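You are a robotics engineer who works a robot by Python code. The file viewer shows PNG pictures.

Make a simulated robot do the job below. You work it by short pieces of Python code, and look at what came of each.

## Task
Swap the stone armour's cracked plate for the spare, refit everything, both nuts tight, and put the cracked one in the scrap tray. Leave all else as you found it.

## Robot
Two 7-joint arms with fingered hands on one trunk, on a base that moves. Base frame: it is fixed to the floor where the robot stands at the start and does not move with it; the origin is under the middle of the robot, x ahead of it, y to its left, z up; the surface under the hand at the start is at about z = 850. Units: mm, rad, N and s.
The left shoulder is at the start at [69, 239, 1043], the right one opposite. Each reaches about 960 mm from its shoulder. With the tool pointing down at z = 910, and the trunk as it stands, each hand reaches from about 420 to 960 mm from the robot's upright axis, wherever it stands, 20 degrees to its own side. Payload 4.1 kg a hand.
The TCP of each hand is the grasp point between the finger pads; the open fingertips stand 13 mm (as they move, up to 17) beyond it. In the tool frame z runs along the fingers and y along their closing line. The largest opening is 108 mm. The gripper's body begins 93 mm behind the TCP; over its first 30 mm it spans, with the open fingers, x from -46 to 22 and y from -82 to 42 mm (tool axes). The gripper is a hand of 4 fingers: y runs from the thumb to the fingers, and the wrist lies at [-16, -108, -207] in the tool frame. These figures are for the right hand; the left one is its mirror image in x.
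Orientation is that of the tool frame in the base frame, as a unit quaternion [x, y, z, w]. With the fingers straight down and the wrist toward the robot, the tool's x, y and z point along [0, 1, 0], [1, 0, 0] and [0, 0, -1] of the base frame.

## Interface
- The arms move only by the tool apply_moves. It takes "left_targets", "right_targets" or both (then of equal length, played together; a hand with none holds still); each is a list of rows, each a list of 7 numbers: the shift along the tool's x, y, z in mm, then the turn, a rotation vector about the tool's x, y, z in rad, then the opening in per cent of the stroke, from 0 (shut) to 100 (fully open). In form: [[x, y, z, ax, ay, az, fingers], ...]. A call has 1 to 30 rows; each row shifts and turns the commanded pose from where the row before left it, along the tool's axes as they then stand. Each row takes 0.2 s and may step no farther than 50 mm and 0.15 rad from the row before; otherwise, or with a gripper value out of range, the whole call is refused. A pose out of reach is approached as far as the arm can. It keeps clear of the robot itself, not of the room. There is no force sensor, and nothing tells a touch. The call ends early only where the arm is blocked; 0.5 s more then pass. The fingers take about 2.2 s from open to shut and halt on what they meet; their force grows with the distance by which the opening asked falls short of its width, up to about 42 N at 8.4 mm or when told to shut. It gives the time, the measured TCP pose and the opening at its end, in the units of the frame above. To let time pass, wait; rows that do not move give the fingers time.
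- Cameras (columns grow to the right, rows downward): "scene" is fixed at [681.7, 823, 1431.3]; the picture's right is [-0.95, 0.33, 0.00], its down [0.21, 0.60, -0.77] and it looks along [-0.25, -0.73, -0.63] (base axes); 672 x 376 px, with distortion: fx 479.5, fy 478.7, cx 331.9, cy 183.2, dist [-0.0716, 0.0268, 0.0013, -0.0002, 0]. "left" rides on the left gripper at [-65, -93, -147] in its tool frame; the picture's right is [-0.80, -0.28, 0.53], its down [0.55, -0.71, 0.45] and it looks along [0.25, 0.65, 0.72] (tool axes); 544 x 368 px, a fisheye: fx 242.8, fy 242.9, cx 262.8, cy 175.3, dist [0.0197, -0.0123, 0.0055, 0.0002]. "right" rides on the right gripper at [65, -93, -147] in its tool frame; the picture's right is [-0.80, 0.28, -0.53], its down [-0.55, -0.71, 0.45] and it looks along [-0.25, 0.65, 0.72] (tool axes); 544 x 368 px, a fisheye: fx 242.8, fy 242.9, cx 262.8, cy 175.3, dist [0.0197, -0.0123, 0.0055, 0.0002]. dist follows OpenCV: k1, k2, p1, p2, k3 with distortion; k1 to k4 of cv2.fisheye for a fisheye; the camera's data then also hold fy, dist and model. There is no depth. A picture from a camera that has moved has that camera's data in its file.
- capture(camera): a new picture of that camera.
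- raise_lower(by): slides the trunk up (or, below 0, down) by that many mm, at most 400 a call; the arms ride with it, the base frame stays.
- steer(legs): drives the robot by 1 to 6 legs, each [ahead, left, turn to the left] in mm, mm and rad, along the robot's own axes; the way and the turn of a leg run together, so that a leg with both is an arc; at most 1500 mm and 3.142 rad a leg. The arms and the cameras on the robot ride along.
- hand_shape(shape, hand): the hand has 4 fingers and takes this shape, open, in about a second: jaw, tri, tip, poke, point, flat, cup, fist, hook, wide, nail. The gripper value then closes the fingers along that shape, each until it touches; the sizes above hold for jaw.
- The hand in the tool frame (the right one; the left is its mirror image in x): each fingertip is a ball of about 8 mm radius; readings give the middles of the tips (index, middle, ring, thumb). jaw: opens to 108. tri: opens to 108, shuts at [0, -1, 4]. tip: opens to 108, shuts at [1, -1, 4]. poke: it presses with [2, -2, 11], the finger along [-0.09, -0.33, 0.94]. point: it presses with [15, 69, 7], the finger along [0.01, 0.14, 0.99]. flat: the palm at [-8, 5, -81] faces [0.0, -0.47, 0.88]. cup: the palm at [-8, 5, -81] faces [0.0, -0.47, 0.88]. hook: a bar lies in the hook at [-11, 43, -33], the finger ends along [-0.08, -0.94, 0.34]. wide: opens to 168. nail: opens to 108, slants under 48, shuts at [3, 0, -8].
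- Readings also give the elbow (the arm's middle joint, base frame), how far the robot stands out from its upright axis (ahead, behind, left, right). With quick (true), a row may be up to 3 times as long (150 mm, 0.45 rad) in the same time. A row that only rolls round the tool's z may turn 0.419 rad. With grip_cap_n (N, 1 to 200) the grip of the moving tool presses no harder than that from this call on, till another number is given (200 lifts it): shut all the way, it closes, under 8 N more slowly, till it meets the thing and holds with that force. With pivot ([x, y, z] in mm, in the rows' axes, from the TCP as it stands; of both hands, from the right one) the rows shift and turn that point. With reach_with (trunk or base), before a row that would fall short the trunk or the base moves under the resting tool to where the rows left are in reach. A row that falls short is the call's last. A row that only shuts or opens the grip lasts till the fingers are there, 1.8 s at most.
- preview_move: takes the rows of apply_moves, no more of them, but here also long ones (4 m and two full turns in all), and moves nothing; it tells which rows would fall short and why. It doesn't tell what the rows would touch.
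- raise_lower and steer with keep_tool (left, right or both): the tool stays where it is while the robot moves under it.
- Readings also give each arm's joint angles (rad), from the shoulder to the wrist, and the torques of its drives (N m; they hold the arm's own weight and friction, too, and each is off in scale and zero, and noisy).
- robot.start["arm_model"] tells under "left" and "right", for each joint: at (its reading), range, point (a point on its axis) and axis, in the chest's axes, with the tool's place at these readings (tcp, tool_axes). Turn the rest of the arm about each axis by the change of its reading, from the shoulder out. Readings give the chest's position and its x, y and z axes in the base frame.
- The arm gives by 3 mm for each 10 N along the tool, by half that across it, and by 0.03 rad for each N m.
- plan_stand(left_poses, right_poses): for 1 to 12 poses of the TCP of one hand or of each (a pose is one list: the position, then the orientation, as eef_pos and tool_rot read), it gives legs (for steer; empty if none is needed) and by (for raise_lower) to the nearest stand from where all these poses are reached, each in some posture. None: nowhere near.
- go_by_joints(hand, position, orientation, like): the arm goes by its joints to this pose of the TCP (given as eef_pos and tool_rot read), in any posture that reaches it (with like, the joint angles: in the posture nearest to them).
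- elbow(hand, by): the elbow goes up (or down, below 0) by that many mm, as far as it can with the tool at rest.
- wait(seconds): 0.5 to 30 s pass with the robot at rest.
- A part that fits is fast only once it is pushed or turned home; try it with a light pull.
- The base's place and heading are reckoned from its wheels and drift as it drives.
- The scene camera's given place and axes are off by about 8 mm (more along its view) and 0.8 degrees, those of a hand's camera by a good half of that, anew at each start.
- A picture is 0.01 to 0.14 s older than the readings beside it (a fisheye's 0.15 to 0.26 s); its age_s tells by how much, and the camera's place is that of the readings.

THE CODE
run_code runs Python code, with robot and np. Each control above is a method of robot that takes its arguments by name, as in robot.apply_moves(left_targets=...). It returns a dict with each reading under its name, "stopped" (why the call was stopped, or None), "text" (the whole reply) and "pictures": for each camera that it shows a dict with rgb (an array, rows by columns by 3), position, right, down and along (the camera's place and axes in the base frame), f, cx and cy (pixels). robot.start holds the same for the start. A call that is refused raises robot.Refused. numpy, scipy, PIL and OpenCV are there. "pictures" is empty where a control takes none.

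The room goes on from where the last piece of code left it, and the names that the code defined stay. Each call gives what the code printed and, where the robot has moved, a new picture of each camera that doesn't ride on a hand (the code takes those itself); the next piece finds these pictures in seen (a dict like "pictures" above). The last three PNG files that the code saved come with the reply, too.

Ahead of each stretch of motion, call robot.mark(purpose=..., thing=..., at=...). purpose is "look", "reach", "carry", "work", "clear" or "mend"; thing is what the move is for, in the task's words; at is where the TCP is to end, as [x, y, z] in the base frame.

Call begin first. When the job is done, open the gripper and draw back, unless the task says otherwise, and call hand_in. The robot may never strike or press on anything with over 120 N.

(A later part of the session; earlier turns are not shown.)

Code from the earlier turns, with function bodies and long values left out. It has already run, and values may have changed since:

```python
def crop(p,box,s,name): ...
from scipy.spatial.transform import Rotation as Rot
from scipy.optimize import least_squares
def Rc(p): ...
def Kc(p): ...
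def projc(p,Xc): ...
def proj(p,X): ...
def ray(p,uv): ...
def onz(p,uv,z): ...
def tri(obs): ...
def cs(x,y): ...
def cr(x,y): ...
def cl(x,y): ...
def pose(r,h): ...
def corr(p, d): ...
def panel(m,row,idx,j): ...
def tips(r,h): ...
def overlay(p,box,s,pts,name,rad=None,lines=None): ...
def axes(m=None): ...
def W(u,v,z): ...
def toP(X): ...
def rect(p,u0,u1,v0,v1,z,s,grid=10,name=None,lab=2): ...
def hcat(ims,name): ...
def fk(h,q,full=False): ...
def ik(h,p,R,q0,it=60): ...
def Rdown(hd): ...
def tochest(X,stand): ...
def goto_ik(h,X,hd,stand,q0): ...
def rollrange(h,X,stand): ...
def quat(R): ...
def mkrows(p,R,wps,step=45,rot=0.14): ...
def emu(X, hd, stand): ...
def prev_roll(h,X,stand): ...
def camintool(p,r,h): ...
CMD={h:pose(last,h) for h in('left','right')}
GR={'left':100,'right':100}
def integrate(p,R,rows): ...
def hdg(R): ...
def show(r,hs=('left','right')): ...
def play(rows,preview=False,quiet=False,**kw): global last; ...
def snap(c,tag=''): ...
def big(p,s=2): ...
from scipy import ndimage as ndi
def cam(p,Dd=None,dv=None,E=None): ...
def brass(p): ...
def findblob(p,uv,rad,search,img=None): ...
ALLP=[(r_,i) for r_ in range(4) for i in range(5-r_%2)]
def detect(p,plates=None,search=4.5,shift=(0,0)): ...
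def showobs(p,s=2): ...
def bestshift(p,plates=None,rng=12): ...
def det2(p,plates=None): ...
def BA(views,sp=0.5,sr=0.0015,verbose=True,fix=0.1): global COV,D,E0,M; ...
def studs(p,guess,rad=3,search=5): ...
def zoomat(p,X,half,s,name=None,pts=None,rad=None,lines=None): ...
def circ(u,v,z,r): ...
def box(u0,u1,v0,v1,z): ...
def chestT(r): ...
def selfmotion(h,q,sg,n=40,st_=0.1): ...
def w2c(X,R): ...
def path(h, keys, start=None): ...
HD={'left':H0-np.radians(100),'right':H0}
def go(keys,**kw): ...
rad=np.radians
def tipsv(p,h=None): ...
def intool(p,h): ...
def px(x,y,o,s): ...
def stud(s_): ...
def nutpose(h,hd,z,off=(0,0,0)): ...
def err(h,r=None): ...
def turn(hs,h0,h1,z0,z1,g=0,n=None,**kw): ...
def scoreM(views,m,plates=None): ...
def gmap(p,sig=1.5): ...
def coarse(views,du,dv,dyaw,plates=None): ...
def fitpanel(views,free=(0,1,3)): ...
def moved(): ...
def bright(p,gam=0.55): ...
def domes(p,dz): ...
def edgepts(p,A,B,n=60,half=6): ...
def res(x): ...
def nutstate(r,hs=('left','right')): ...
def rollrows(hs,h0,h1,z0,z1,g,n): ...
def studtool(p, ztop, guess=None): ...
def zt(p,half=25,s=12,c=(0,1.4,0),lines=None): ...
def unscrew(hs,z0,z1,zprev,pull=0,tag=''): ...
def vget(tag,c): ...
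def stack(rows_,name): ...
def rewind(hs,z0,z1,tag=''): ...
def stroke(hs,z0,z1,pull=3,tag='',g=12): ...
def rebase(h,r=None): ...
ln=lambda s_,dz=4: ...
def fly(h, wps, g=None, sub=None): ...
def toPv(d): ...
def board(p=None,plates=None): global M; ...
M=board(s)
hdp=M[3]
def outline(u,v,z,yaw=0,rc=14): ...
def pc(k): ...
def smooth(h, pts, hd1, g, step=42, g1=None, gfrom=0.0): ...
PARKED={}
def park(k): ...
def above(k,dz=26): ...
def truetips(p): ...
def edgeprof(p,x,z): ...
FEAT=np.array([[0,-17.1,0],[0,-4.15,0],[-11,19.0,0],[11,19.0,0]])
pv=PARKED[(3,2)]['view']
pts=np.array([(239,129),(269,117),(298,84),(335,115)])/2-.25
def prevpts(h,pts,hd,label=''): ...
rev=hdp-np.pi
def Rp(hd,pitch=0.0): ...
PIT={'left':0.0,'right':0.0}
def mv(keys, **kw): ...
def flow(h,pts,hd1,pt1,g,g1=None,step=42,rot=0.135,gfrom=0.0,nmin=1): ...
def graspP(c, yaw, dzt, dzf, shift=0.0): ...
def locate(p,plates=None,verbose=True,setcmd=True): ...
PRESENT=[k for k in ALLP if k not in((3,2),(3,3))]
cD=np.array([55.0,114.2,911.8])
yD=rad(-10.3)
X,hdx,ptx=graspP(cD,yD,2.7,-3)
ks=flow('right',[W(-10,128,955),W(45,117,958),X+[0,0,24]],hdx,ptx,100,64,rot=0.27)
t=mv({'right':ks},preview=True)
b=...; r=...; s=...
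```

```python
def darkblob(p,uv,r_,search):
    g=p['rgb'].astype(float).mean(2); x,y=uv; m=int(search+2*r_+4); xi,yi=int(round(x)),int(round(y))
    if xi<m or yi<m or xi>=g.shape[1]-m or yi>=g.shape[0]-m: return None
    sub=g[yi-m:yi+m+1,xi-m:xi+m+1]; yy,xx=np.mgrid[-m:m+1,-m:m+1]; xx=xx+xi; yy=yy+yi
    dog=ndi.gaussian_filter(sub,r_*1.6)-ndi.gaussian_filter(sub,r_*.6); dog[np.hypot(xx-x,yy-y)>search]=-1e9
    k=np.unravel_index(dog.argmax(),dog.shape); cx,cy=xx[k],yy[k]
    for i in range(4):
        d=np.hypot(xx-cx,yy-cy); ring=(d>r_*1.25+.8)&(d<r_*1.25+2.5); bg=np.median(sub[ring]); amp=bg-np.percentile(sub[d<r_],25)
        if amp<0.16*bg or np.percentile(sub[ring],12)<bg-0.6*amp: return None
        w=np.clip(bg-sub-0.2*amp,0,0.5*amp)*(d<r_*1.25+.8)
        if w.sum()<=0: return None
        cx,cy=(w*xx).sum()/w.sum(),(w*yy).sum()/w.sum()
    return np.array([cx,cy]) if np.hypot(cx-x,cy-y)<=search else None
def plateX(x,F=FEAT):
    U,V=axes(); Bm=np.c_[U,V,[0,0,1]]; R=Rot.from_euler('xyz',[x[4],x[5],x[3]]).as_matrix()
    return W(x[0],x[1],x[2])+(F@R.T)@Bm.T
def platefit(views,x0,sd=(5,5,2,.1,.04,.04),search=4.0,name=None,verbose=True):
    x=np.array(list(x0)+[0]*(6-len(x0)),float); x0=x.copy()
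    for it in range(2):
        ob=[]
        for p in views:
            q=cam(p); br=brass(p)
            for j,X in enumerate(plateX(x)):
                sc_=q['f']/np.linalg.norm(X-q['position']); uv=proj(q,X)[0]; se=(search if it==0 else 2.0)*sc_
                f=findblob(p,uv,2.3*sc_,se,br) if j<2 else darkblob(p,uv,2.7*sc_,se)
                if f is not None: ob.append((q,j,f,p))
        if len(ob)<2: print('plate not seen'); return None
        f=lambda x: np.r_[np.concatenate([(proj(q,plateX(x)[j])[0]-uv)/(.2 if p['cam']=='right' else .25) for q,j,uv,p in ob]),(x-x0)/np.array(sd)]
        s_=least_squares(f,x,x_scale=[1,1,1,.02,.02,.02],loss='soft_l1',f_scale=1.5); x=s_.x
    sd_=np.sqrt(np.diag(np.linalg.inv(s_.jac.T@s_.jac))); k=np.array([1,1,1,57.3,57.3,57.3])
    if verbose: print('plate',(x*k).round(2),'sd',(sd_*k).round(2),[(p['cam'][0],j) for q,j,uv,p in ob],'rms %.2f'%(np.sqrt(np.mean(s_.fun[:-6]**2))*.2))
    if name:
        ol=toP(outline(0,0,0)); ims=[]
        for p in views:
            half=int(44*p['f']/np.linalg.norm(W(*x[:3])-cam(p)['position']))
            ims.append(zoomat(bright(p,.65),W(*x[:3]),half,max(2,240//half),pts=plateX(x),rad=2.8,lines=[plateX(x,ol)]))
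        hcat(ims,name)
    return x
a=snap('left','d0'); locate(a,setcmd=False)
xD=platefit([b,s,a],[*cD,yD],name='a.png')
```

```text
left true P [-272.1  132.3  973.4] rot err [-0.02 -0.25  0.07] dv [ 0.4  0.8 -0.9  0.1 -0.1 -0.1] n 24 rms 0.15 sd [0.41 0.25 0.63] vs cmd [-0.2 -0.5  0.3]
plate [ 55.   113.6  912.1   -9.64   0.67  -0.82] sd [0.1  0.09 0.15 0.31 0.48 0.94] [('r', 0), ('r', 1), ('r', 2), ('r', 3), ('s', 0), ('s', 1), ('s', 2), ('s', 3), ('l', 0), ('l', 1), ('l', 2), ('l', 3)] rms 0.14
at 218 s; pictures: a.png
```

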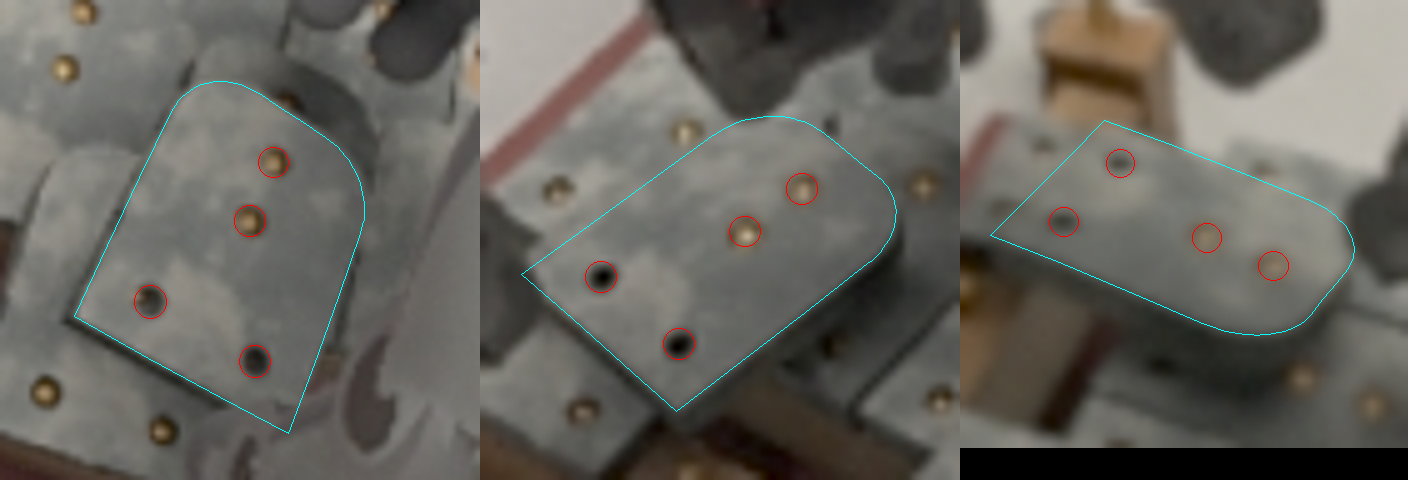

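```python
X,hdx,ptx=graspP(xD[:3],xD[3],2.0,-3)
r=mv({'right':[(X+[0,0,8],hdx,ptx,63,2),(X,hdx,ptx,62,2)]})
r=play({'right':[[0,0,0,0,0,0,46]]},grip_cap_n=7)
def look(x0,name=None,cams=('right','scene','left'),setcmd=True,sd=(5,5,4,.1,.06,.06),search=4.0):
    global VW
    VW=[snap(c,'look') for c in cams]
    for p in VW:
        if p['cam']=='right': locate(p,setcmd=setcmd)
        if p['cam']=='left': locate(p,setcmd=False,verbose=False)
    x=platefit(VW,x0,sd=sd,name=name,search=search)
    if x is not None and VW[0].get('tool') is not None:
        U,V=axes(); T=truetips(VW[0]); Rq=np.c_[U,V,[0,0,1]]@Rot.from_euler('xyz',[x[4],x[5],x[3]]).as_matrix()
        print('  tips on plate',((T-W(*x[:3]))@Rq).round(1).tolist())
        t,R=VW[0]['tool']; print('  plate in tool',(R.T@(W(*x[:3])-t)).round(2))
    return x
x1=look(xD,'a.png')
robot.mark(purpose='carry',thing='plate 3 of row 4',at=W(69,133,918).tolist())
d=W(69,133,0)-W(x1[0],x1[1],0); t0=CMD['right'][0]
r=mv({'right':[(t0+[0,0,8],hdx,ptx,46,1),(t0+d+[0,0,8],M[3]-np.pi,ptx,46,2)]})
x2=look([69,133,x1[2]+4,0],'b.png',search=6)
```

```text
t=218.9 right: P[ 55.5 114.7 914.8] hd -190.8 err [ 0.8  1.3 -0.4] [ 0.47 -0.38 -1.18] w 66.3 elbow [ 732.   99. 1244.] q [2.056, 0.506, -2.178, 1.279, -0.309, 1.499, 0.696] stop None
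    tips [[8.3, 40.4, 4.1], [-9.1, 41.4, 3.3]] [-4.1, -41.6, 2.2] tau [28.35, 7.44, 5.81, -2.34, 1.53, 0.78, 0.02]
t=220.2 right: P[ 55.4 114.1 914.8] hd -190.8 err [ 0.3  0.9 -0.4] [ 0.57 -0.43 -1.18] w 52.4 elbow [ 730.   98. 1245.] q [2.056, 0.508, -2.178, 1.283, -0.309, 1.496, 0.698] stop None
    tips [[9.7, 34.5, 4.2], [-8.8, 33.2, 3.8]] [-2.2, -34.3, 2.9] tau [27.1, 7.86, 5.46, -1.94, 1.25, 0.7, 0.07]
right true P [ 55.2 113.1 914.6] rot err [ 0.4   0.21 -1.26] dv [-0.9 -0.4 -0.2 -0.1  0.3 -0.1] n 10 rms 0.09 sd [0.19 0.17 0.37] vs cmd [-0.7 -0.1 -0.6]
plate [ 55.17 113.73 912.14  -9.42   0.77  -1.29] sd [0.1  0.1  0.14 0.29 0.45 0.87] [('r', 0), ('r', 1), ('r', 2), ('r', 3), ('s', 1), ('s', 2), ('l', 0), ('l', 1), ('l', 2), ('l', 3)] rms 0.22
  tips on plate [[8.9, -35.1, -3.7], [-9.6, -33.3, -2.7], [-1.1, 33.9, 1.2]]
  plate in tool [-0.18 -0.43  2.44]
t=221.4 right: P[ 69.  133.4 923. ] hd -179.7 err [0.7 0.7 0.4] [-0.22 -0.17  0.25] w 45.0 elbow [ 726.  115. 1236.] q [2.039, 0.464, -2.173, 1.152, -0.384, 1.651, 0.52] stop None
    tips [[9.8, 29.9, 3.9], [-8.6, 30.6, 3.5]] [-2.4, -29.4, 2.8] tau [28.51, 7.41, 5.54, -2.89, 1.37, 0.87, 0.13]
right true P [ 69.6 131.6 922.1] rot err [-0.39 -0.03 -0.14] dv [-1.  -1.6 -0.9 -0.1  0.4 -0.4] n 12 rms 0.23 sd [0.22 0.25 0.42] vs cmd [ 0.5 -0.8 -0.5]
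plate [ 69.36 136.67 915.12   2.7   -7.43  -0.14] sd [0.14 0.18 0.39 0.54 1.32 2.92] [('r', 0), ('r', 1), ('r', 3), ('s', 0), ('s', 1), ('l', 0)] rms 0.14
  tips on plate [[8.3, -35.1, -3.0], [-10.1, -35.0, -2.5], [-1.0, 23.6, 8.7]]
  plate in tool [-0.21 -4.71  7.22]
at 221 s; pictures: scene, a.png, b.png
```

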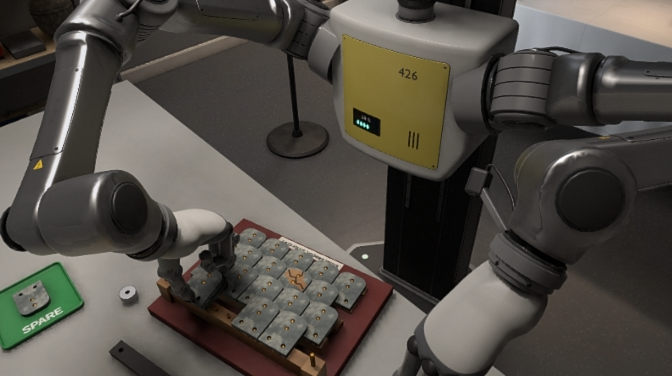

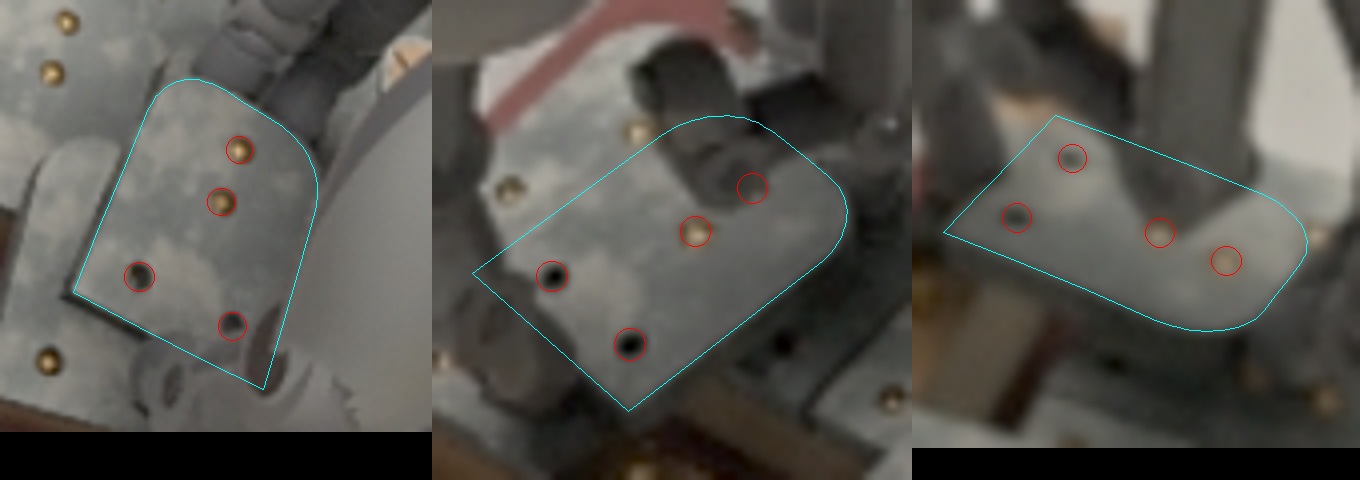

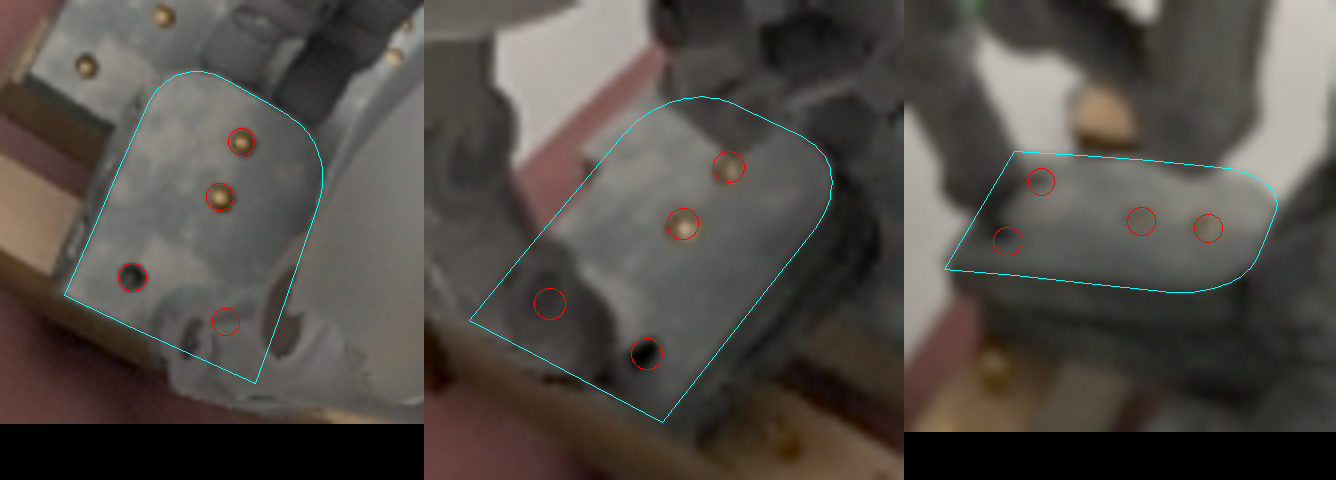

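```python
robot.mark(purpose='mend',thing='plate 3 of row 4',at=W(69,133,913).tolist())
hdR=M[3]-np.pi
r=mv({'right':[(CMD['right'][0]+axes()[1]*3-[0,0,1],hdR,0.03,62,4)]},quiet=True)
r=play({'right':[[0,0,0,0,0,0,62]]},quiet=True)
x3=look([69.3,136.5,912.1,rad(2.5)],'a.png')
```

```text
right true P [ 69.8 134.5 921.6] rot err [ 0.42 -0.12  0.29] dv [-1.3 -1.6 -0.6 -0.  -0.2 -0.1] n 12 rms 0.08 sd [0.21 0.25 0.38] vs cmd [ 0.2 -0.1  0.5]
plate [ 69.62 136.93 912.19   3.3    0.59  -0.7 ] sd [0.1  0.11 0.17 0.34 0.52 0.96] [('r', 0), ('r', 1), ('r', 2), ('r', 3), ('s', 0), ('s', 1), ('s', 2), ('l', 0), ('l', 1), ('l', 2), ('l', 3)] rms 0.21
  tips on plate [[7.9, -42.7, 3.7], [-11.7, -43.2, 4.6], [-1.6, 39.7, 7.7]]
  plate in tool [-0.15 -2.12  9.45]
at 223 s; pictures: scene, a.png
```

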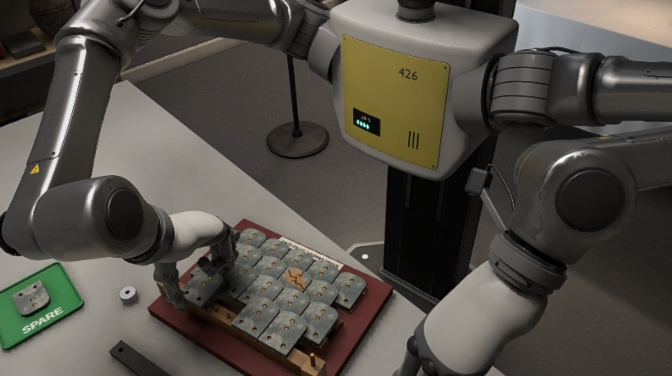

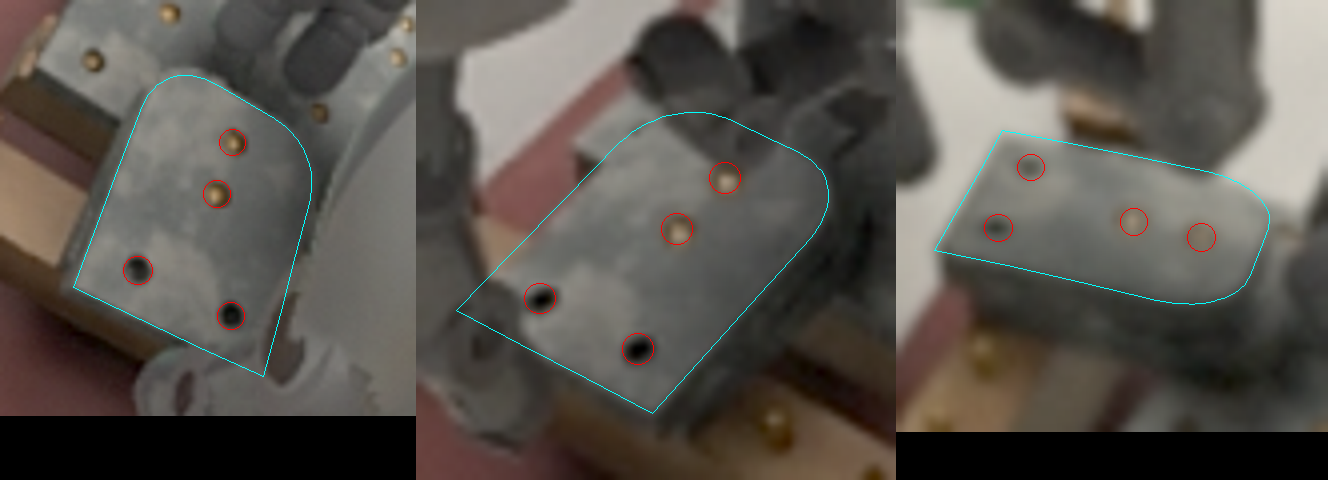

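```python
X,hdx,ptx=graspP(x3[:3],x3[3],-3.2,1.2)
r=mv({'right':[(X+[0,0,5],hdx,ptx,61,1),(X,hdx,ptx,60,2)]},quiet=True)
r=play({'right':[[0,0,0,0,0,0,47]]},grip_cap_n=3)
x4=look(x3)
d=W(69,131.1,0)-W(x4[0],x4[1],0); t0=CMD['right'][0]
r=mv({'right':[(t0+[0,0,7],hdx,ptx,47,1),(t0+d+[0,0,7],hdx-x4[3],ptx,47,2)]})
x5=look([69,131.1,x4[2]+4,0],'a.png',search=5)
```

```text
t=225.8 right: P[ 70.6 138.2 915.8] hd -176.6 err [0.7 0.6 1. ] [ 0.13 -0.12  0.09] w 53.2 elbow [ 725.  137. 1201.] q [1.965, 0.386, -2.183, 0.976, -0.36, 1.838, 0.428] stop None
    tips [[10.2, 34.0, 3.9], [-9.4, 34.2, 3.2]] [-3.0, -34.9, 2.7] tau [29.95, 8.31, 4.73, -2.66, 1.37, 0.93, 0.08]
right true P [ 70.7 137.5 914.9] rot err [-0.01  0.22 -0.15] dv [-0.5 -0.5 -0.9  0.   0.3 -0.2] n 8 rms 0.07 sd [0.23 0.27 0.38] vs cmd [0.1 0.3 0.1]
plate [ 69.33 137.96 911.99   3.37   0.16  -1.7 ] sd [0.1  0.12 0.16 0.32 0.57 1.39] [('r', 0), ('r', 1), ('r', 3), ('s', 1), ('s', 2), ('s', 3), ('l', 0), ('l', 1), ('l', 3)] rms 0.10
  tips on plate [[11.4, -34.7, 1.5], [-8.1, -34.8, 2.9], [-1.6, 34.1, -2.7]]
  plate in tool [-1.31 -0.73  2.83]
t=226.7 right: P[ 70.8 131.2 922.9] hd -179.5 err [ 0.7 -0.   1. ] [-0.38  0.    0.55] w 52.6 elbow [ 730.  130. 1207.] q [1.977, 0.41, -2.176, 1.018, -0.335, 1.819, 0.489] stop None
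    tips [[10.1, 32.8, 4.4], [-9.4, 34.2, 3.2]] [-3.4, -36.3, 3.2] tau [29.44, 8.39, 5.51, -2.96, 1.61, 1.07, 0.11]
right true P [ 70.3 131.4 921.3] rot err [-0.39 -0.08  1.05] dv [-0.1  0.5 -1.6  0.1  0.2  0.5] n 10 rms 0.07 sd [0.23 0.27 0.38] vs cmd [-0.   0.8 -0.6]
plate [ 69.08 132.3  918.31   1.59   1.2    0.1 ] sd [0.11 0.13 0.18 0.32 0.6  1.5 ] [('r', 0), ('r', 1), ('r', 3), ('s', 1), ('s', 2), ('s', 3), ('l', 0), ('l', 1), ('l', 3)] rms 0.22
  tips on plate [[11.0, -34.0, 2.3], [-8.5, -35.1, 3.5], [-1.8, 34.9, -4.1]]
  plate in tool [-1.24 -1.15  2.91]
at 227 s; pictures: scene, a.png
```

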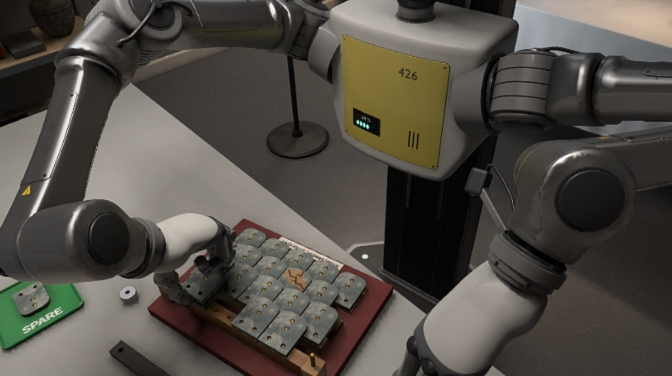

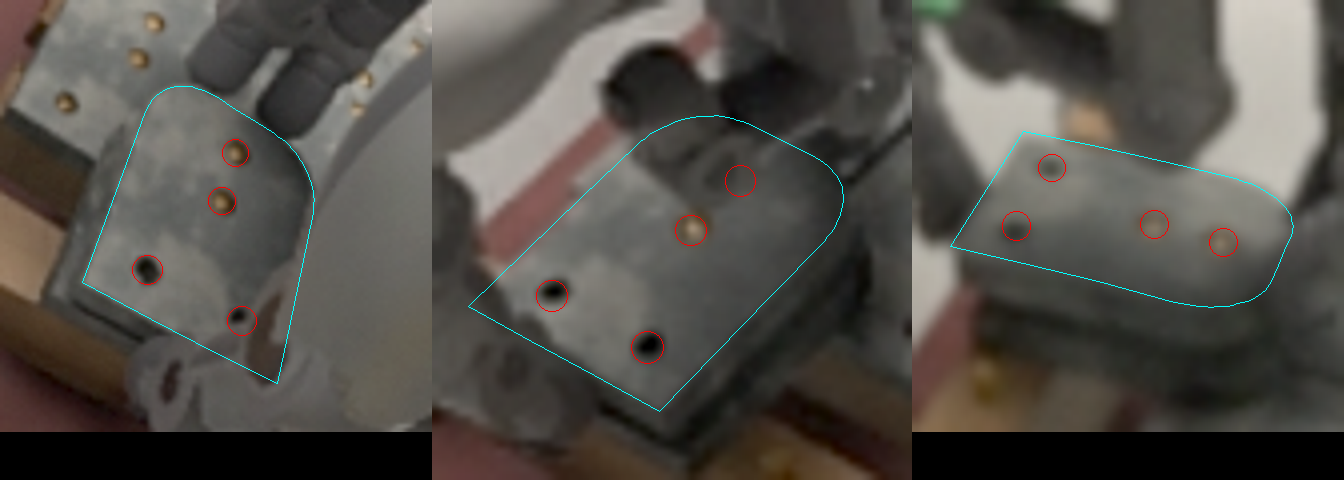

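```python
def feats(p,x):
    q=cam(p); out=[]
    for j,X in enumerate(plateX(x)):
        sc_=q['f']/np.linalg.norm(X-q['position']); uv=proj(q,X)[0]
        f=findblob(p,uv,2.3*sc_,4*sc_) if j<2 else darkblob(p,uv,2.7*sc_,4*sc_); out.append(None if f is None else f.round(2).tolist())
    return out
print(feats(VW[0],x5))
last=robot.wait(seconds=2.5); print(last['time'])
x6=look(x5,'a.png'); print(feats(VW[0],x6))
```

```text
[[263.47, 214.86], [259.96, 227.05], None, [241.37, 244.12]]
229.2
right true P [ 70.7 130.4 922. ] rot err [-0.43 -0.2   0.23] dv [-0.7 -0.5 -0.8  0.1  0.2 -0.3] n 10 rms 0.11 sd [0.24 0.27 0.39] vs cmd [ 0.3 -1.1  0.7]
plate [ 69.35 131.22 918.63   0.88  -0.01  -2.11] sd [0.1  0.12 0.16 0.34 0.57 1.4 ] [('r', 0), ('r', 1), ('r', 3), ('s', 1), ('s', 2), ('s', 3), ('l', 0), ('l', 1), ('l', 3)] rms 0.11
  tips on plate [[11.0, -34.1, 1.5], [-8.4, -35.1, 3.5], [-1.4, 33.8, -2.6]]
  plate in tool [-1.32 -1.15  3.26]
[[263.49, 214.88], [259.98, 227.02], None, [241.38, 244.1]]
at 229 s; pictures: scene, a.png
```

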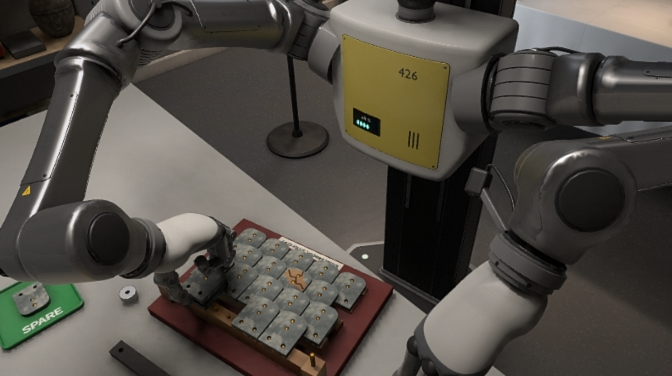

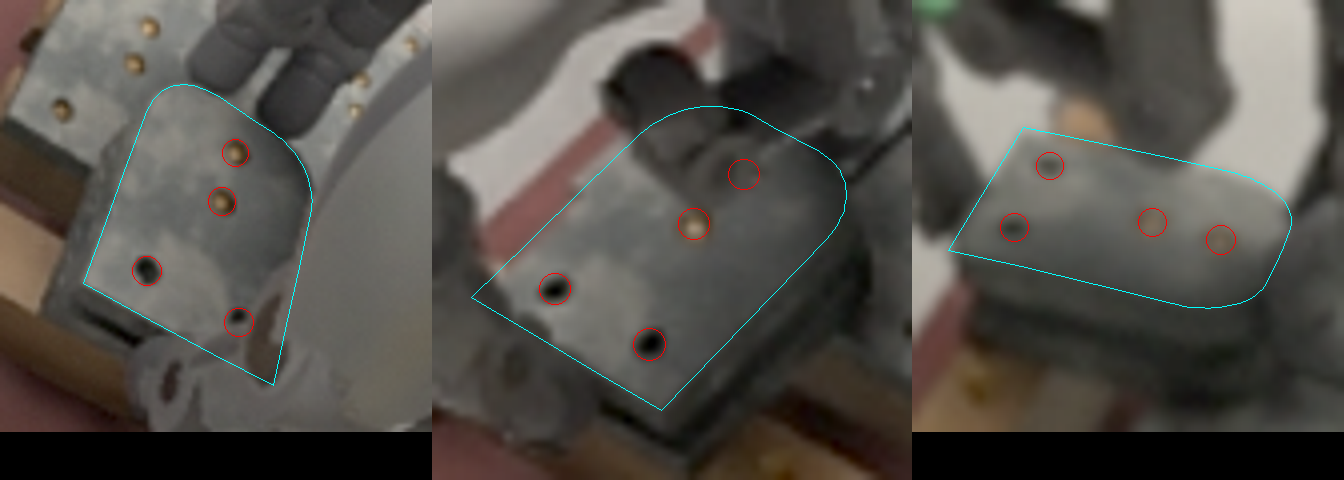

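```python
Uv,Vv=axes()
robot.mark(purpose='carry',thing='plate 3 of row 4',at=(CMD['right'][0]-[0,0,7]).tolist())
r=mv({'right':[(CMD['right'][0]+Vv*1.5-[0,0,8.0],hdR,ptx,47,3)]},quiet=True)
r=play({'right':[[0,0,0,0,0,0,59]]},quiet=True)
STK={(3,2):look([69.3,132.5,912.1,0])}
def overplate(k,c,yaw=0.0,up=16,hi=948,g=60,shift=0.0,dzt=-3.2,dzf=1.2,thing=None):
    X,hd_,pt_=graspP(c,yaw,dzt,dzf,shift); t0=CMD['right'][0]
    robot.mark(purpose='reach',thing=thing or f'plate {k[1]+1} of row {k[0]+1}',at=X.tolist())
    ks=flow('right',[np.r_[t0[:2],max(hi,t0[2]+5)],np.r_[X[:2],max(hi,X[2]+up+5)],X+[0,0,up]],hd_,pt_,GR['right'],g,gfrom=.15)
    r=mv({'right':ks},quiet=True); settle(); return X,hd_,pt_
def settle(t=0.5):
    global last
    last=robot.wait(seconds=t)
X,hdx,ptx=overplate((3,0),pc((3,0)))
show(last,['right'])
b=snap('right','o30'); locate(b); s=snap('scene','o30'); board(s); big(bright(b,.7)).save('a.png')
```

```text
right true P [ 69.7 131.6 913.5] rot err [ 0.1   0.2  -0.43] dv [-2.4  0.1 -0.1 -0.1  0.1 -0.3] n 12 rms 0.11 sd [0.23 0.24 0.34] vs cmd [-1.  -0.3 -0.4]
plate [ 68.71 132.57 912.02   0.2    0.07  -2.04] sd [0.1  0.12 0.16 0.34 0.56 1.42] [('r', 0), ('r', 1), ('r', 3), ('s', 1), ('s', 2), ('s', 3), ('l', 0), ('l', 1), ('l', 3)] rms 0.13
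  tips on plate [[11.0, -39.8, -0.1], [-8.8, -40.9, 1.0], [-2.7, 39.1, -4.0]]
  plate in tool [-0.95 -1.11  1.45]
t=233.9 right: P[-69.2 130.5 922.5] hd -179.6 err [-1.5  0.5 -0.4] [ 0.19 -0.14  0.36] w 62.9 elbow [ 657.  222. 1161.] q [1.963, 0.077, -2.176, 0.651, -0.175, 1.923, 0.585] stop None
    tips [[10.5, 38.5, 4.3], [-9.3, 39.8, 4.1]] [-3.9, -40.4, 2.4] tau [28.73, 11.08, 3.71, -3.01, 1.52, 0.97, 0.05]
right true P [-69.4 130.4 923.1] rot err [0.15 0.1  0.19] dv [-0.2  0.1  0.6 -0.   0.1 -0.2] n 24 rms 0.22 sd [0.23 0.1  0.3 ] vs cmd [-1.5 -0.9  0.2]
board shift [0.01 0.02] -0.01 14
at 234 s; pictures: scene, a.png
```

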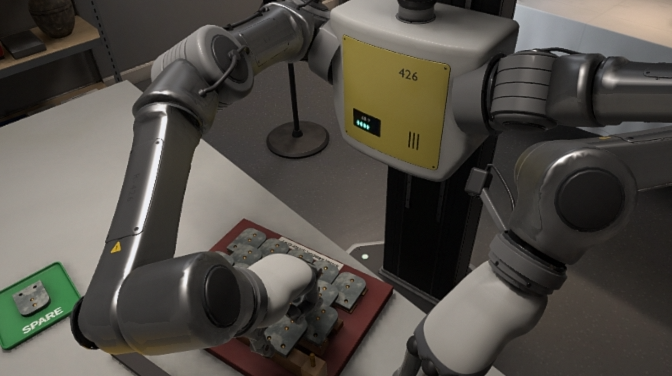

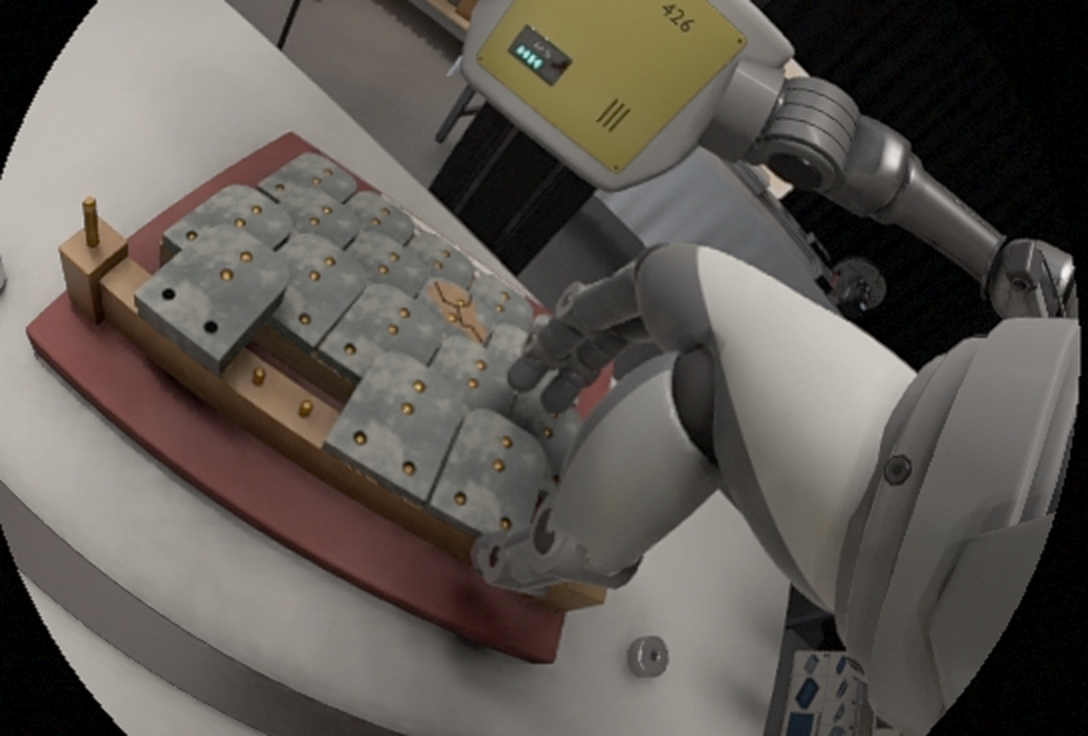

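```python
def pick(k,c,yaw=0.0,dzt=-3.2,dzf=0.8,g=59,shift=0.0,lift=15,cap=3,thing=None,to=None):
    X,hd_,pt_=graspP(c,yaw,dzt,dzf,shift)
    r=mv({'right':[(X+[0,0,6],hd_,pt_,g,2),(X,hd_,pt_,g,2)]},quiet=True)
    r=play({'right':[[0,0,0,0,0,0,47]]},grip_cap_n=cap)
    b=snap('right','grip'); locate(b)
    if k in PRESENT: PRESENT.remove(k)
    if b.get('tool') is not None: print('  tips',(toP(truetips(b))-c).round(1).tolist())
    robot.mark(purpose='carry',thing=thing or f'plate {k[1]+1} of row {k[0]+1}',at=(W(*to) if to is not None else X+[0,0,lift]).tolist())
    t0=CMD['right'][0]
    r=mv({'right':[(t0+[0,0,lift*.6],hd_,pt_,47,2),(t0+[0,0,lift],hd_,pt_,47,1)]},quiet=True); settle()
    return look([c[0],c[1],c[2]+lift-1.5,yaw],'a.png',search=4.5)
x=pick((3,0),pc((3,0)),to=(-94,95,907))
```

```text
t=236.2 right: P[-65.9 131.8 906.6] hd -179.7 err [ 1.7 -1.2 -0.1] [-0.38 -0.1   0.38] w 54.5 elbow [ 655.  222. 1151.] q [1.943, 0.07, -2.183, 0.646, -0.188, 1.909, 0.578] stop None
    tips [[10.3, 33.8, 5.0], [-9.3, 36.5, 3.8]] [-3.3, -35.0, 2.2] tau [27.88, 9.98, 3.47, -3.12, 1.02, 0.43, 0.03]
right true P [-66.9 132.  907.3] rot err [-0.17 -0.26  0.2 ] dv [-0.5  0.9  0.7  0.1  0.1 -0.2] n 24 rms 0.23 sd [0.22 0.1  0.27] vs cmd [1.  0.7 0.6]
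  tips [[12.4, -33.1, 0.8], [-7.2, -35.8, 2.1], [-1.4, 35.7, -1.9]]
right true P [-66.4 132.  922.5] rot err [ 0.25 -0.07  0.18] dv [-0.9  0.7  2.2  0.1  0.1 -0.3] n 22 rms 0.23 sd [0.24 0.13 0.35] vs cmd [ 0.5 -0.   0.1]
plate [-68.5  131.01 918.47   0.95   0.54  -0.41] sd [0.1  0.13 0.16 0.3  0.47 1.26] [('r', 0), ('r', 1), ('r', 3), ('s', 1), ('s', 2), ('l', 0), ('l', 2)] rms 0.09
  tips on plate [[12.0, -33.3, 1.7], [-7.7, -34.6, 2.6], [-0.7, 35.7, -1.1]]
  plate in tool [-2.09  0.66  4.04]
at 238 s; pictures: scene, a.png
```

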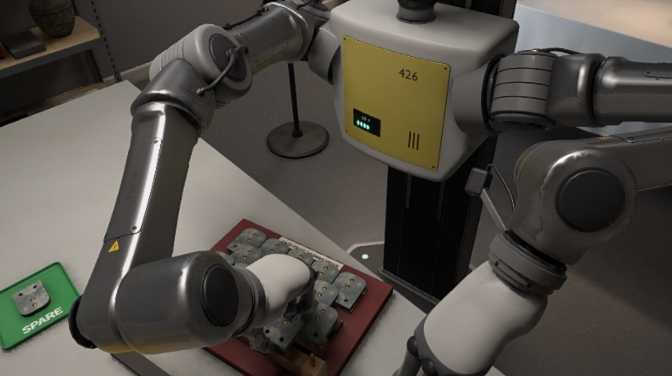

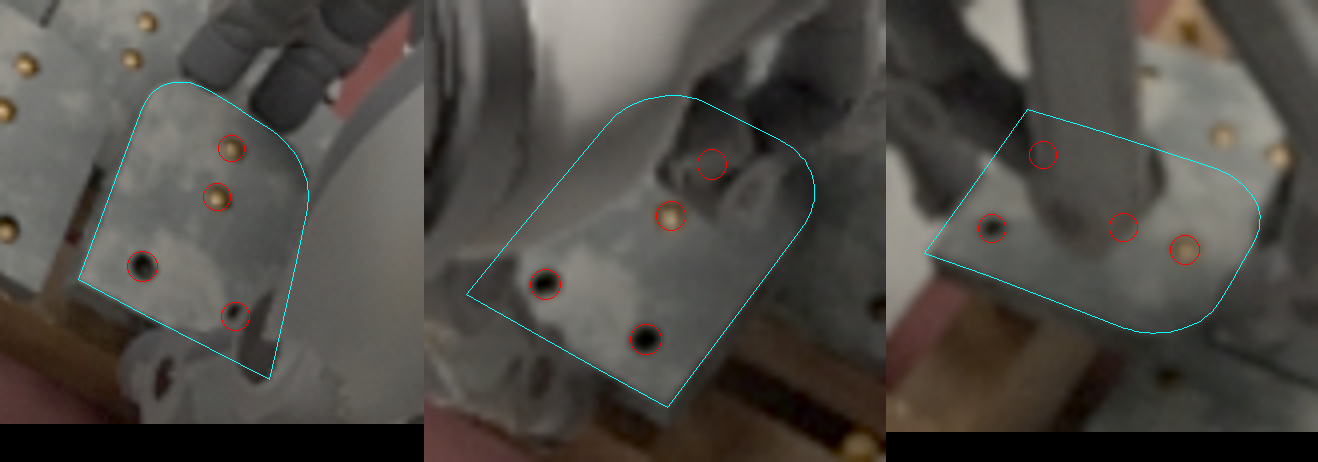

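```python
def target(x,c,yaw=0.0,tiltu=0.0):
    # tool pose that brings the held plate (measured pose x, tool pose CMD) to centre c
    t,R=CMD['right']; U,V=axes(); Bm=np.c_[U,V,[0,0,1]]
    dR=Bm@Rot.from_euler('xz',[tiltu-x[4],yaw-x[3]]).as_matrix()@Bm.T
    t1=W(*c)+dR@(t-W(*x[:3])); R1=dR@R
    hd_=hdg(R1); hd_+=2*np.pi*np.round((HD['right']-hd_)/(2*np.pi))
    return t1,hd_,np.arcsin(-R1[2,1])
def lay(k,x,c,hi,g=56,thing=None):
    t1,hd_,pt_=target(x,c); t0=CMD['right'][0]; zh=hi+(t1[2]-c[2])
    ks=flow('right',[np.r_[t0[:2],max(zh,t0[2]+.5)],np.r_[t1[:2],max(zh,t0[2])],t1+[0,0,6]],hd_,pt_,47,step=28)+[(t1-[0,0,2.3],hd_,pt_,47,3)]
    r=mv({'right':ks},quiet=True)
    robot.mark(purpose='clear',thing=thing or f'plate {k[1]+1} of row {k[0]+1}',at=(t1+[0,0,30]).tolist())
    r=play({'right':[[0,0,0,0,0,0,g]]},quiet=True)
    STK[k]=look([*c,0],'b.png'); return STK[k]
PRESENT.remove((2,0))
lay((3,0),x,np.array([-94,94.6,904.2]),918)
X,hdx,ptx=overplate((3,1),pc((3,1)),hi=930)
b=snap('right','o31'); locate(b)
x=pick((3,1),pc((3,1)),to=(-94,96,915))
```

```text
right true P [-91.9  95.3 906.3] rot err [ 0.06  0.15 -0.29] dv [ 0.4  0.5  1.6  0.  -0.1 -0.1] n 24 rms 0.25 sd [0.16 0.1  0.27] vs cmd [-0.  -0.2  0.5]
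plate [-94.    94.68 904.42  -0.21   1.09   0.85] sd [0.1  0.14 0.16 0.31 0.49 1.26] [('r', 0), ('r', 1), ('r', 3), ('s', 1), ('s', 2), ('l', 0), ('l', 2)] rms 0.16
  tips on plate [[12.5, -37.7, 1.3], [-6.8, -37.5, 1.7], [-1.4, 38.4, -4.8]]
  plate in tool [-2.05  0.52  1.97]
right true P [-22.2 133.1 922.7] rot err [0.01 0.22 0.  ] dv [-1.  -0.2  0.3  0.1  0.1 -0.3] n 22 rms 0.24 sd [0.18 0.13 0.26] vs cmd [-0.2  1.8 -0.1]
t=244.5 right: P[-20.7 130.1 905.8] hd -179.8 err [-0.2 -1.7 -0.9] [-0.44  0.05  0.22] w 53.4 elbow [ 688.  192. 1174.] q [1.958, 0.202, -2.164, 0.834, -0.246, 1.836, 0.56] stop None
    tips [[9.5, 32.5, 4.7], [-9.1, 35.1, 3.6]] [-4.3, -35.8, 2.9] tau [28.4, 9.39, 3.84, -2.58, 1.16, 0.69, 0.11]
right true P [-20.9 130.3 907.3] rot err [-0.29 -0.18 -0.13] dv [ 0.1  0.2  1.5  0.1  0.1 -0.4] n 18 rms 0.26 sd [0.27 0.12 0.32] vs cmd [ 1.1 -1.   0.6]
  tips [[11.5, -33.5, 1.0], [-7.1, -36.0, 2.2], [-2.1, 34.7, -2.8]]
right true P [-20.8 129.4 921.5] rot err [ 0.01  0.08 -0.18] dv [-0.7  0.1  0.8 -0.   0.2 -0.4] n 18 rms 0.23 sd [0.24 0.21 0.33] vs cmd [ 0.1 -0.9 -0.7]
plate [-22.95 125.38 907.89   0.49   8.93   0.02] sd [0.09 0.11 0.15 0.29 0.41 0.85] [('r', 0), ('r', 1), ('r', 2), ('r', 3), ('s', 1), ('s', 2), ('s', 3), ('l', 0), ('l', 1), ('l', 2)] rms 0.14
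  tips on plate [[11.5, -26.1, 17.0], [-7.4, -26.7, 16.6], [-0.2, 38.2, 2.2]]
  plate in tool [-2.11  3.   13.9 ]
at 246 s; pictures: scene, b.png, a.png
```

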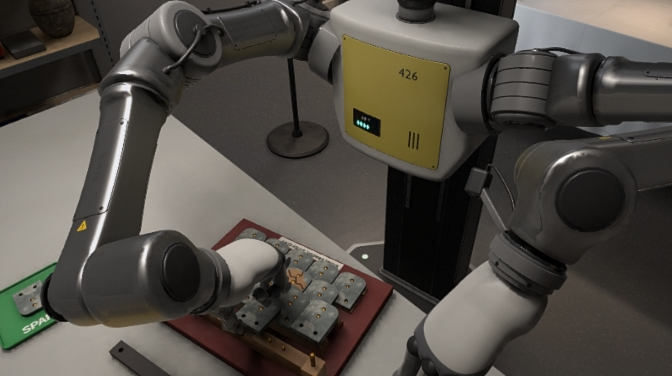

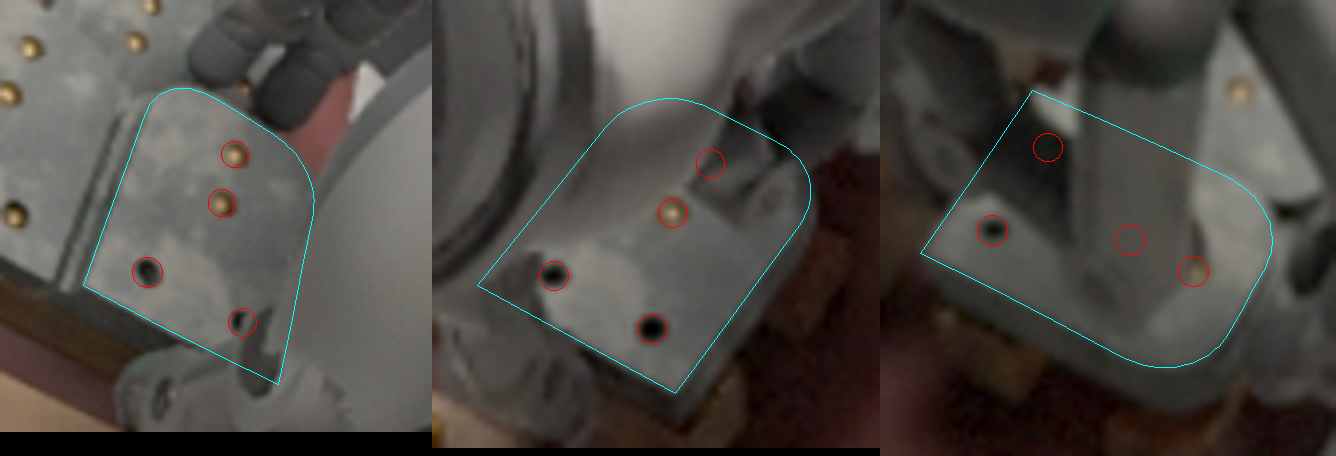

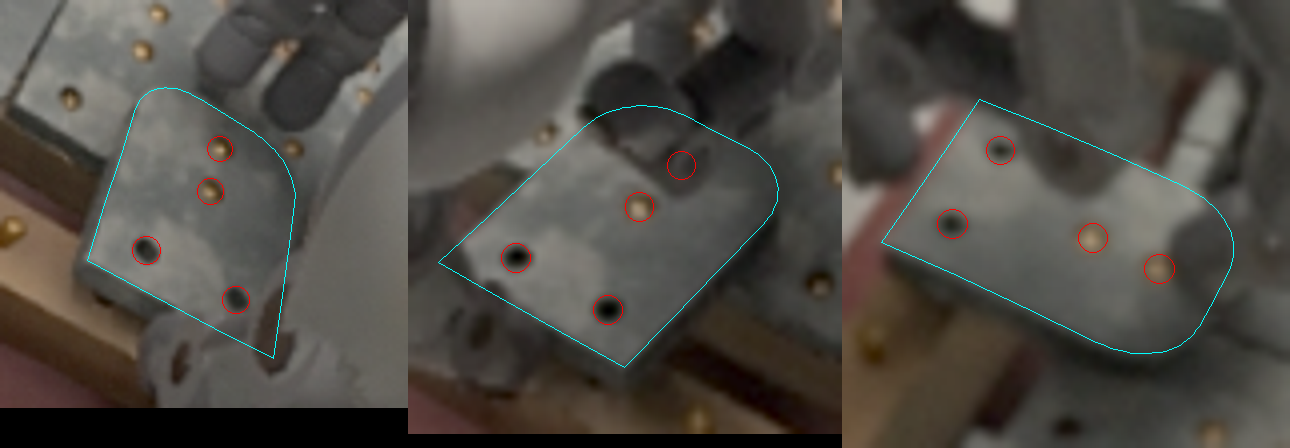

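```python
x31=x.copy()
def graspP(c,yaw,dzt,dzf,shift=0.0):
    hd=M[3]+yaw-np.pi; pt=np.arcsin((dzt-dzf-1.2)/69.5); R=Rp(hd,pt)
    mid=W(c[0],c[1],c[2]+(dzt+dzf)/2)+Rdown(hd)[:,1]*shift
    return mid-R@np.array([0.3,0,3.6]),hd,pt
def pick(k,c,yaw=0.0,dzt=-2.2,dzf=1.5,g=59,shift=0.0,lift=15,cap=3,press=3.0,thing=None,to=None,tilt=0.0):
    X,hd_,pt_=graspP(c,yaw,dzt,dzf,shift)
    r=mv({'right':[(X+[0,0,5],hd_,pt_,g,2),(X,hd_,pt_,g,2)]},quiet=True)
    r=play({'right':[[0,0,0,0,0,0,47]]},grip_cap_n=cap,quiet=True)
    r=mv({'right':[(X-[0,0,press],hd_,pt_,47,2)]})
    b=snap('right','grip'); locate(b,setcmd=False)
    if k in PRESENT: PRESENT.remove(k)
    if b.get('tool') is not None: print('  tips',(toP(truetips(b))-c).round(1).tolist())
    robot.mark(purpose='carry',thing=thing or f'plate {k[1]+1} of row {k[0]+1}',at=(W(*to) if to is not None else X+[0,0,lift]).tolist())
    r=mv({'right':[(X+[0,0,lift*.55],hd_,pt_,47,3),(X+[0,0,lift],hd_,pt_,47,2)]},quiet=True); settle()
    return look([c[0],c[1],c[2]+lift-.5,yaw,tilt],'a.png',search=4.5)
robot.mark(purpose='mend',thing='plate 2 of row 4',at=W(-23,125,911).tolist())
cc=np.array([x31[0],x31[1]+.3,904.2])
X,hdx,ptx=graspP(cc,x31[3],3.8,1.5)
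r=mv({'right':[(X+[0,0,12],hdx,ptx,60,2)]},quiet=True)
x=pick((3,1),cc,x31[3],dzt=3.8,dzf=1.5,to=(-94,96,915),tilt=x31[4],press=2.5)
```

```text
t=250.1 right: P[-24.1 124.4 909.3] hd -179.0 err [-1.5 -0.1  1.4] [-0.31 -0.07  0.54] w 53.5 elbow [ 689.  179. 1202.] q [2.018, 0.246, -2.157, 0.967, -0.279, 1.702, 0.574] stop None
    tips [[9.1, 34.8, 4.8], [-9.9, 34.7, 4.2]] [-3.2, -34.7, 3.2] tau [25.19, 8.39, 2.59, -2.47, 0.5, -0.15, -0.01]
right true P [-23.7 125.1 910.2] rot err [-0.18 -0.08  0.06] dv [ 0.9  0.1  0.9  0.1  0.2 -0.5] n 16 rms 0.26 sd [0.27 0.2  0.43] vs cmd [-0.4 -0.5  2.3]
  tips [[8.7, -35.2, 0.8], [-10.3, -35.3, 1.4], [-4.3, 34.2, 3.3]]
right true P [-23.6 126.2 925.2] rot err [-0.04 -0.02  0.09] dv [ 0.1 -0.5  0.9  0.1  0.3 -0.5] n 18 rms 0.25 sd [0.23 0.21 0.34] vs cmd [-0.4  0.6 -0.2]
plate [-22.89 126.01 922.16   1.08   8.9    0.37] sd [0.1  0.13 0.19 0.32 0.45 0.92] [('r', 0), ('r', 1), ('r', 2), ('r', 3), ('s', 1), ('s', 2), ('l', 0), ('l', 2)] rms 0.16
  tips on plate [[7.4, -32.9, 3.0], [-10.6, -34.1, 4.2], [-3.6, 34.7, -5.1]]
  plate in tool [0.76 0.29 3.06]
at 252 s; pictures: scene, a.png
```

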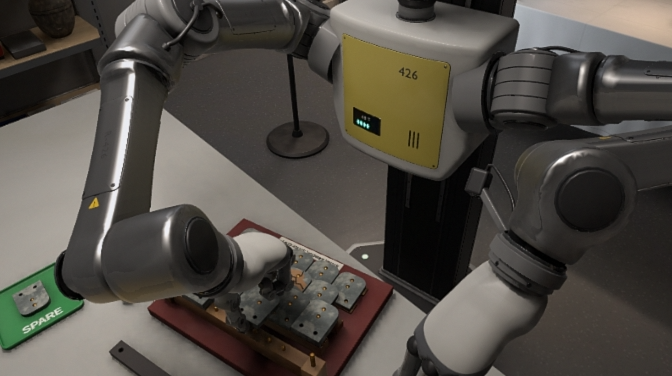

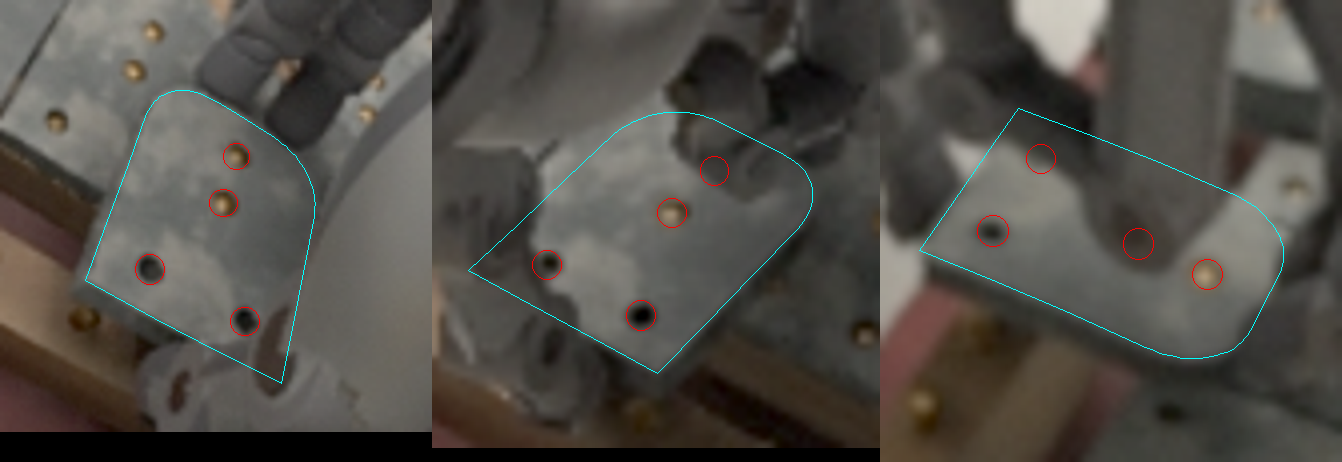

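```python
def lay(k,x,c,hi,g=56,thing=None,tilt=0.0):
    t1,hd_,pt_=target(x,c,0.0,tilt); t0=CMD['right'][0]; zh=hi+(t1[2]-c[2])
    ks=flow('right',[np.r_[t0[:2],max(zh,t0[2]+.5)],np.r_[t1[:2],max(zh,t0[2])],t1+[0,0,6]],hd_,pt_,47,step=24)+[(t1-[0,0,2.0],hd_,pt_,47,3)]
    t=mv({'right':ks},preview=True)
    if 'every row' not in t: return None
    r=mv({'right':ks})
    robot.mark(purpose='clear',thing=thing or f'plate {k[1]+1} of row {k[0]+1}',at=(t1+[0,0,30]).tolist())
    r=play({'right':[[0,0,0,0,0,0,g]]},quiet=True)
    STK[k]=look([*c,0],'b.png'); return STK[k]
res_=lay((3,1),x,np.array([-94,96.0,912.4]),924,tilt=rad(2))
if res_ is not None:
    c=pc((2,2)); X,hdx,ptx=overplate((2,2),c,hi=938,g=57,shift=1.5,dzt=-1.2,dzf=1.5,up=18)
    b=snap('right','o22'); locate(b); s=snap('scene','o22'); board(s); big(bright(b,.7)).save('a.png')
```

```text
every row is in reach
t=253.9 right: P[-95.4  96.1 913.3] hd -180.2 err [-0.8  0.2 -0.1] [ 0.12 -0.14  0.31] w 53.1 elbow [ 654.  218. 1172.] q [1.983, 0.087, -2.11, 0.798, -0.175, 1.819, 0.672] stop None
    tips [[8.4, 33.2, 4.7], [-9.5, 34.7, 3.6]] [-3.2, -34.7, 3.2] tau [27.84, 11.1, 4.38, -2.74, 1.39, 0.86, 0.12]
right true P [-95.1  96.4 914.3] rot err [0.39 0.18 0.11] dv [ 0.2  0.   1.2  0.3 -0.  -0.2] n 24 rms 0.23 sd [0.18 0.11 0.26] vs cmd [-0.3 -0.2  0.9]
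plate [-94.23  96.13 912.39   0.51   0.39   0.01] sd [0.12 0.18 0.23 0.31 0.61 1.47] [('r', 0), ('r', 1), ('r', 3), ('s', 2), ('l', 0)] rms 0.15
  tips on plate [[8.7, -37.7, 1.3], [-10.3, -37.6, 2.8], [-4.7, 37.6, -5.1]]
  plate in tool [0.84 0.09 1.96]
right true P [  0.   90.9 918.1] rot err [-0.46 -0.13 -0.08] dv [-1.  -1.7  1.1  0.1  0.3 -0.4] n 16 rms 0.29 sd [0.18 0.17 0.33] vs cmd [ 0.3 -0.9  0.1]
board shift [ 0.11 -0.06] -0.02 12
at 257 s; pictures: scene, b.png, a.png
```

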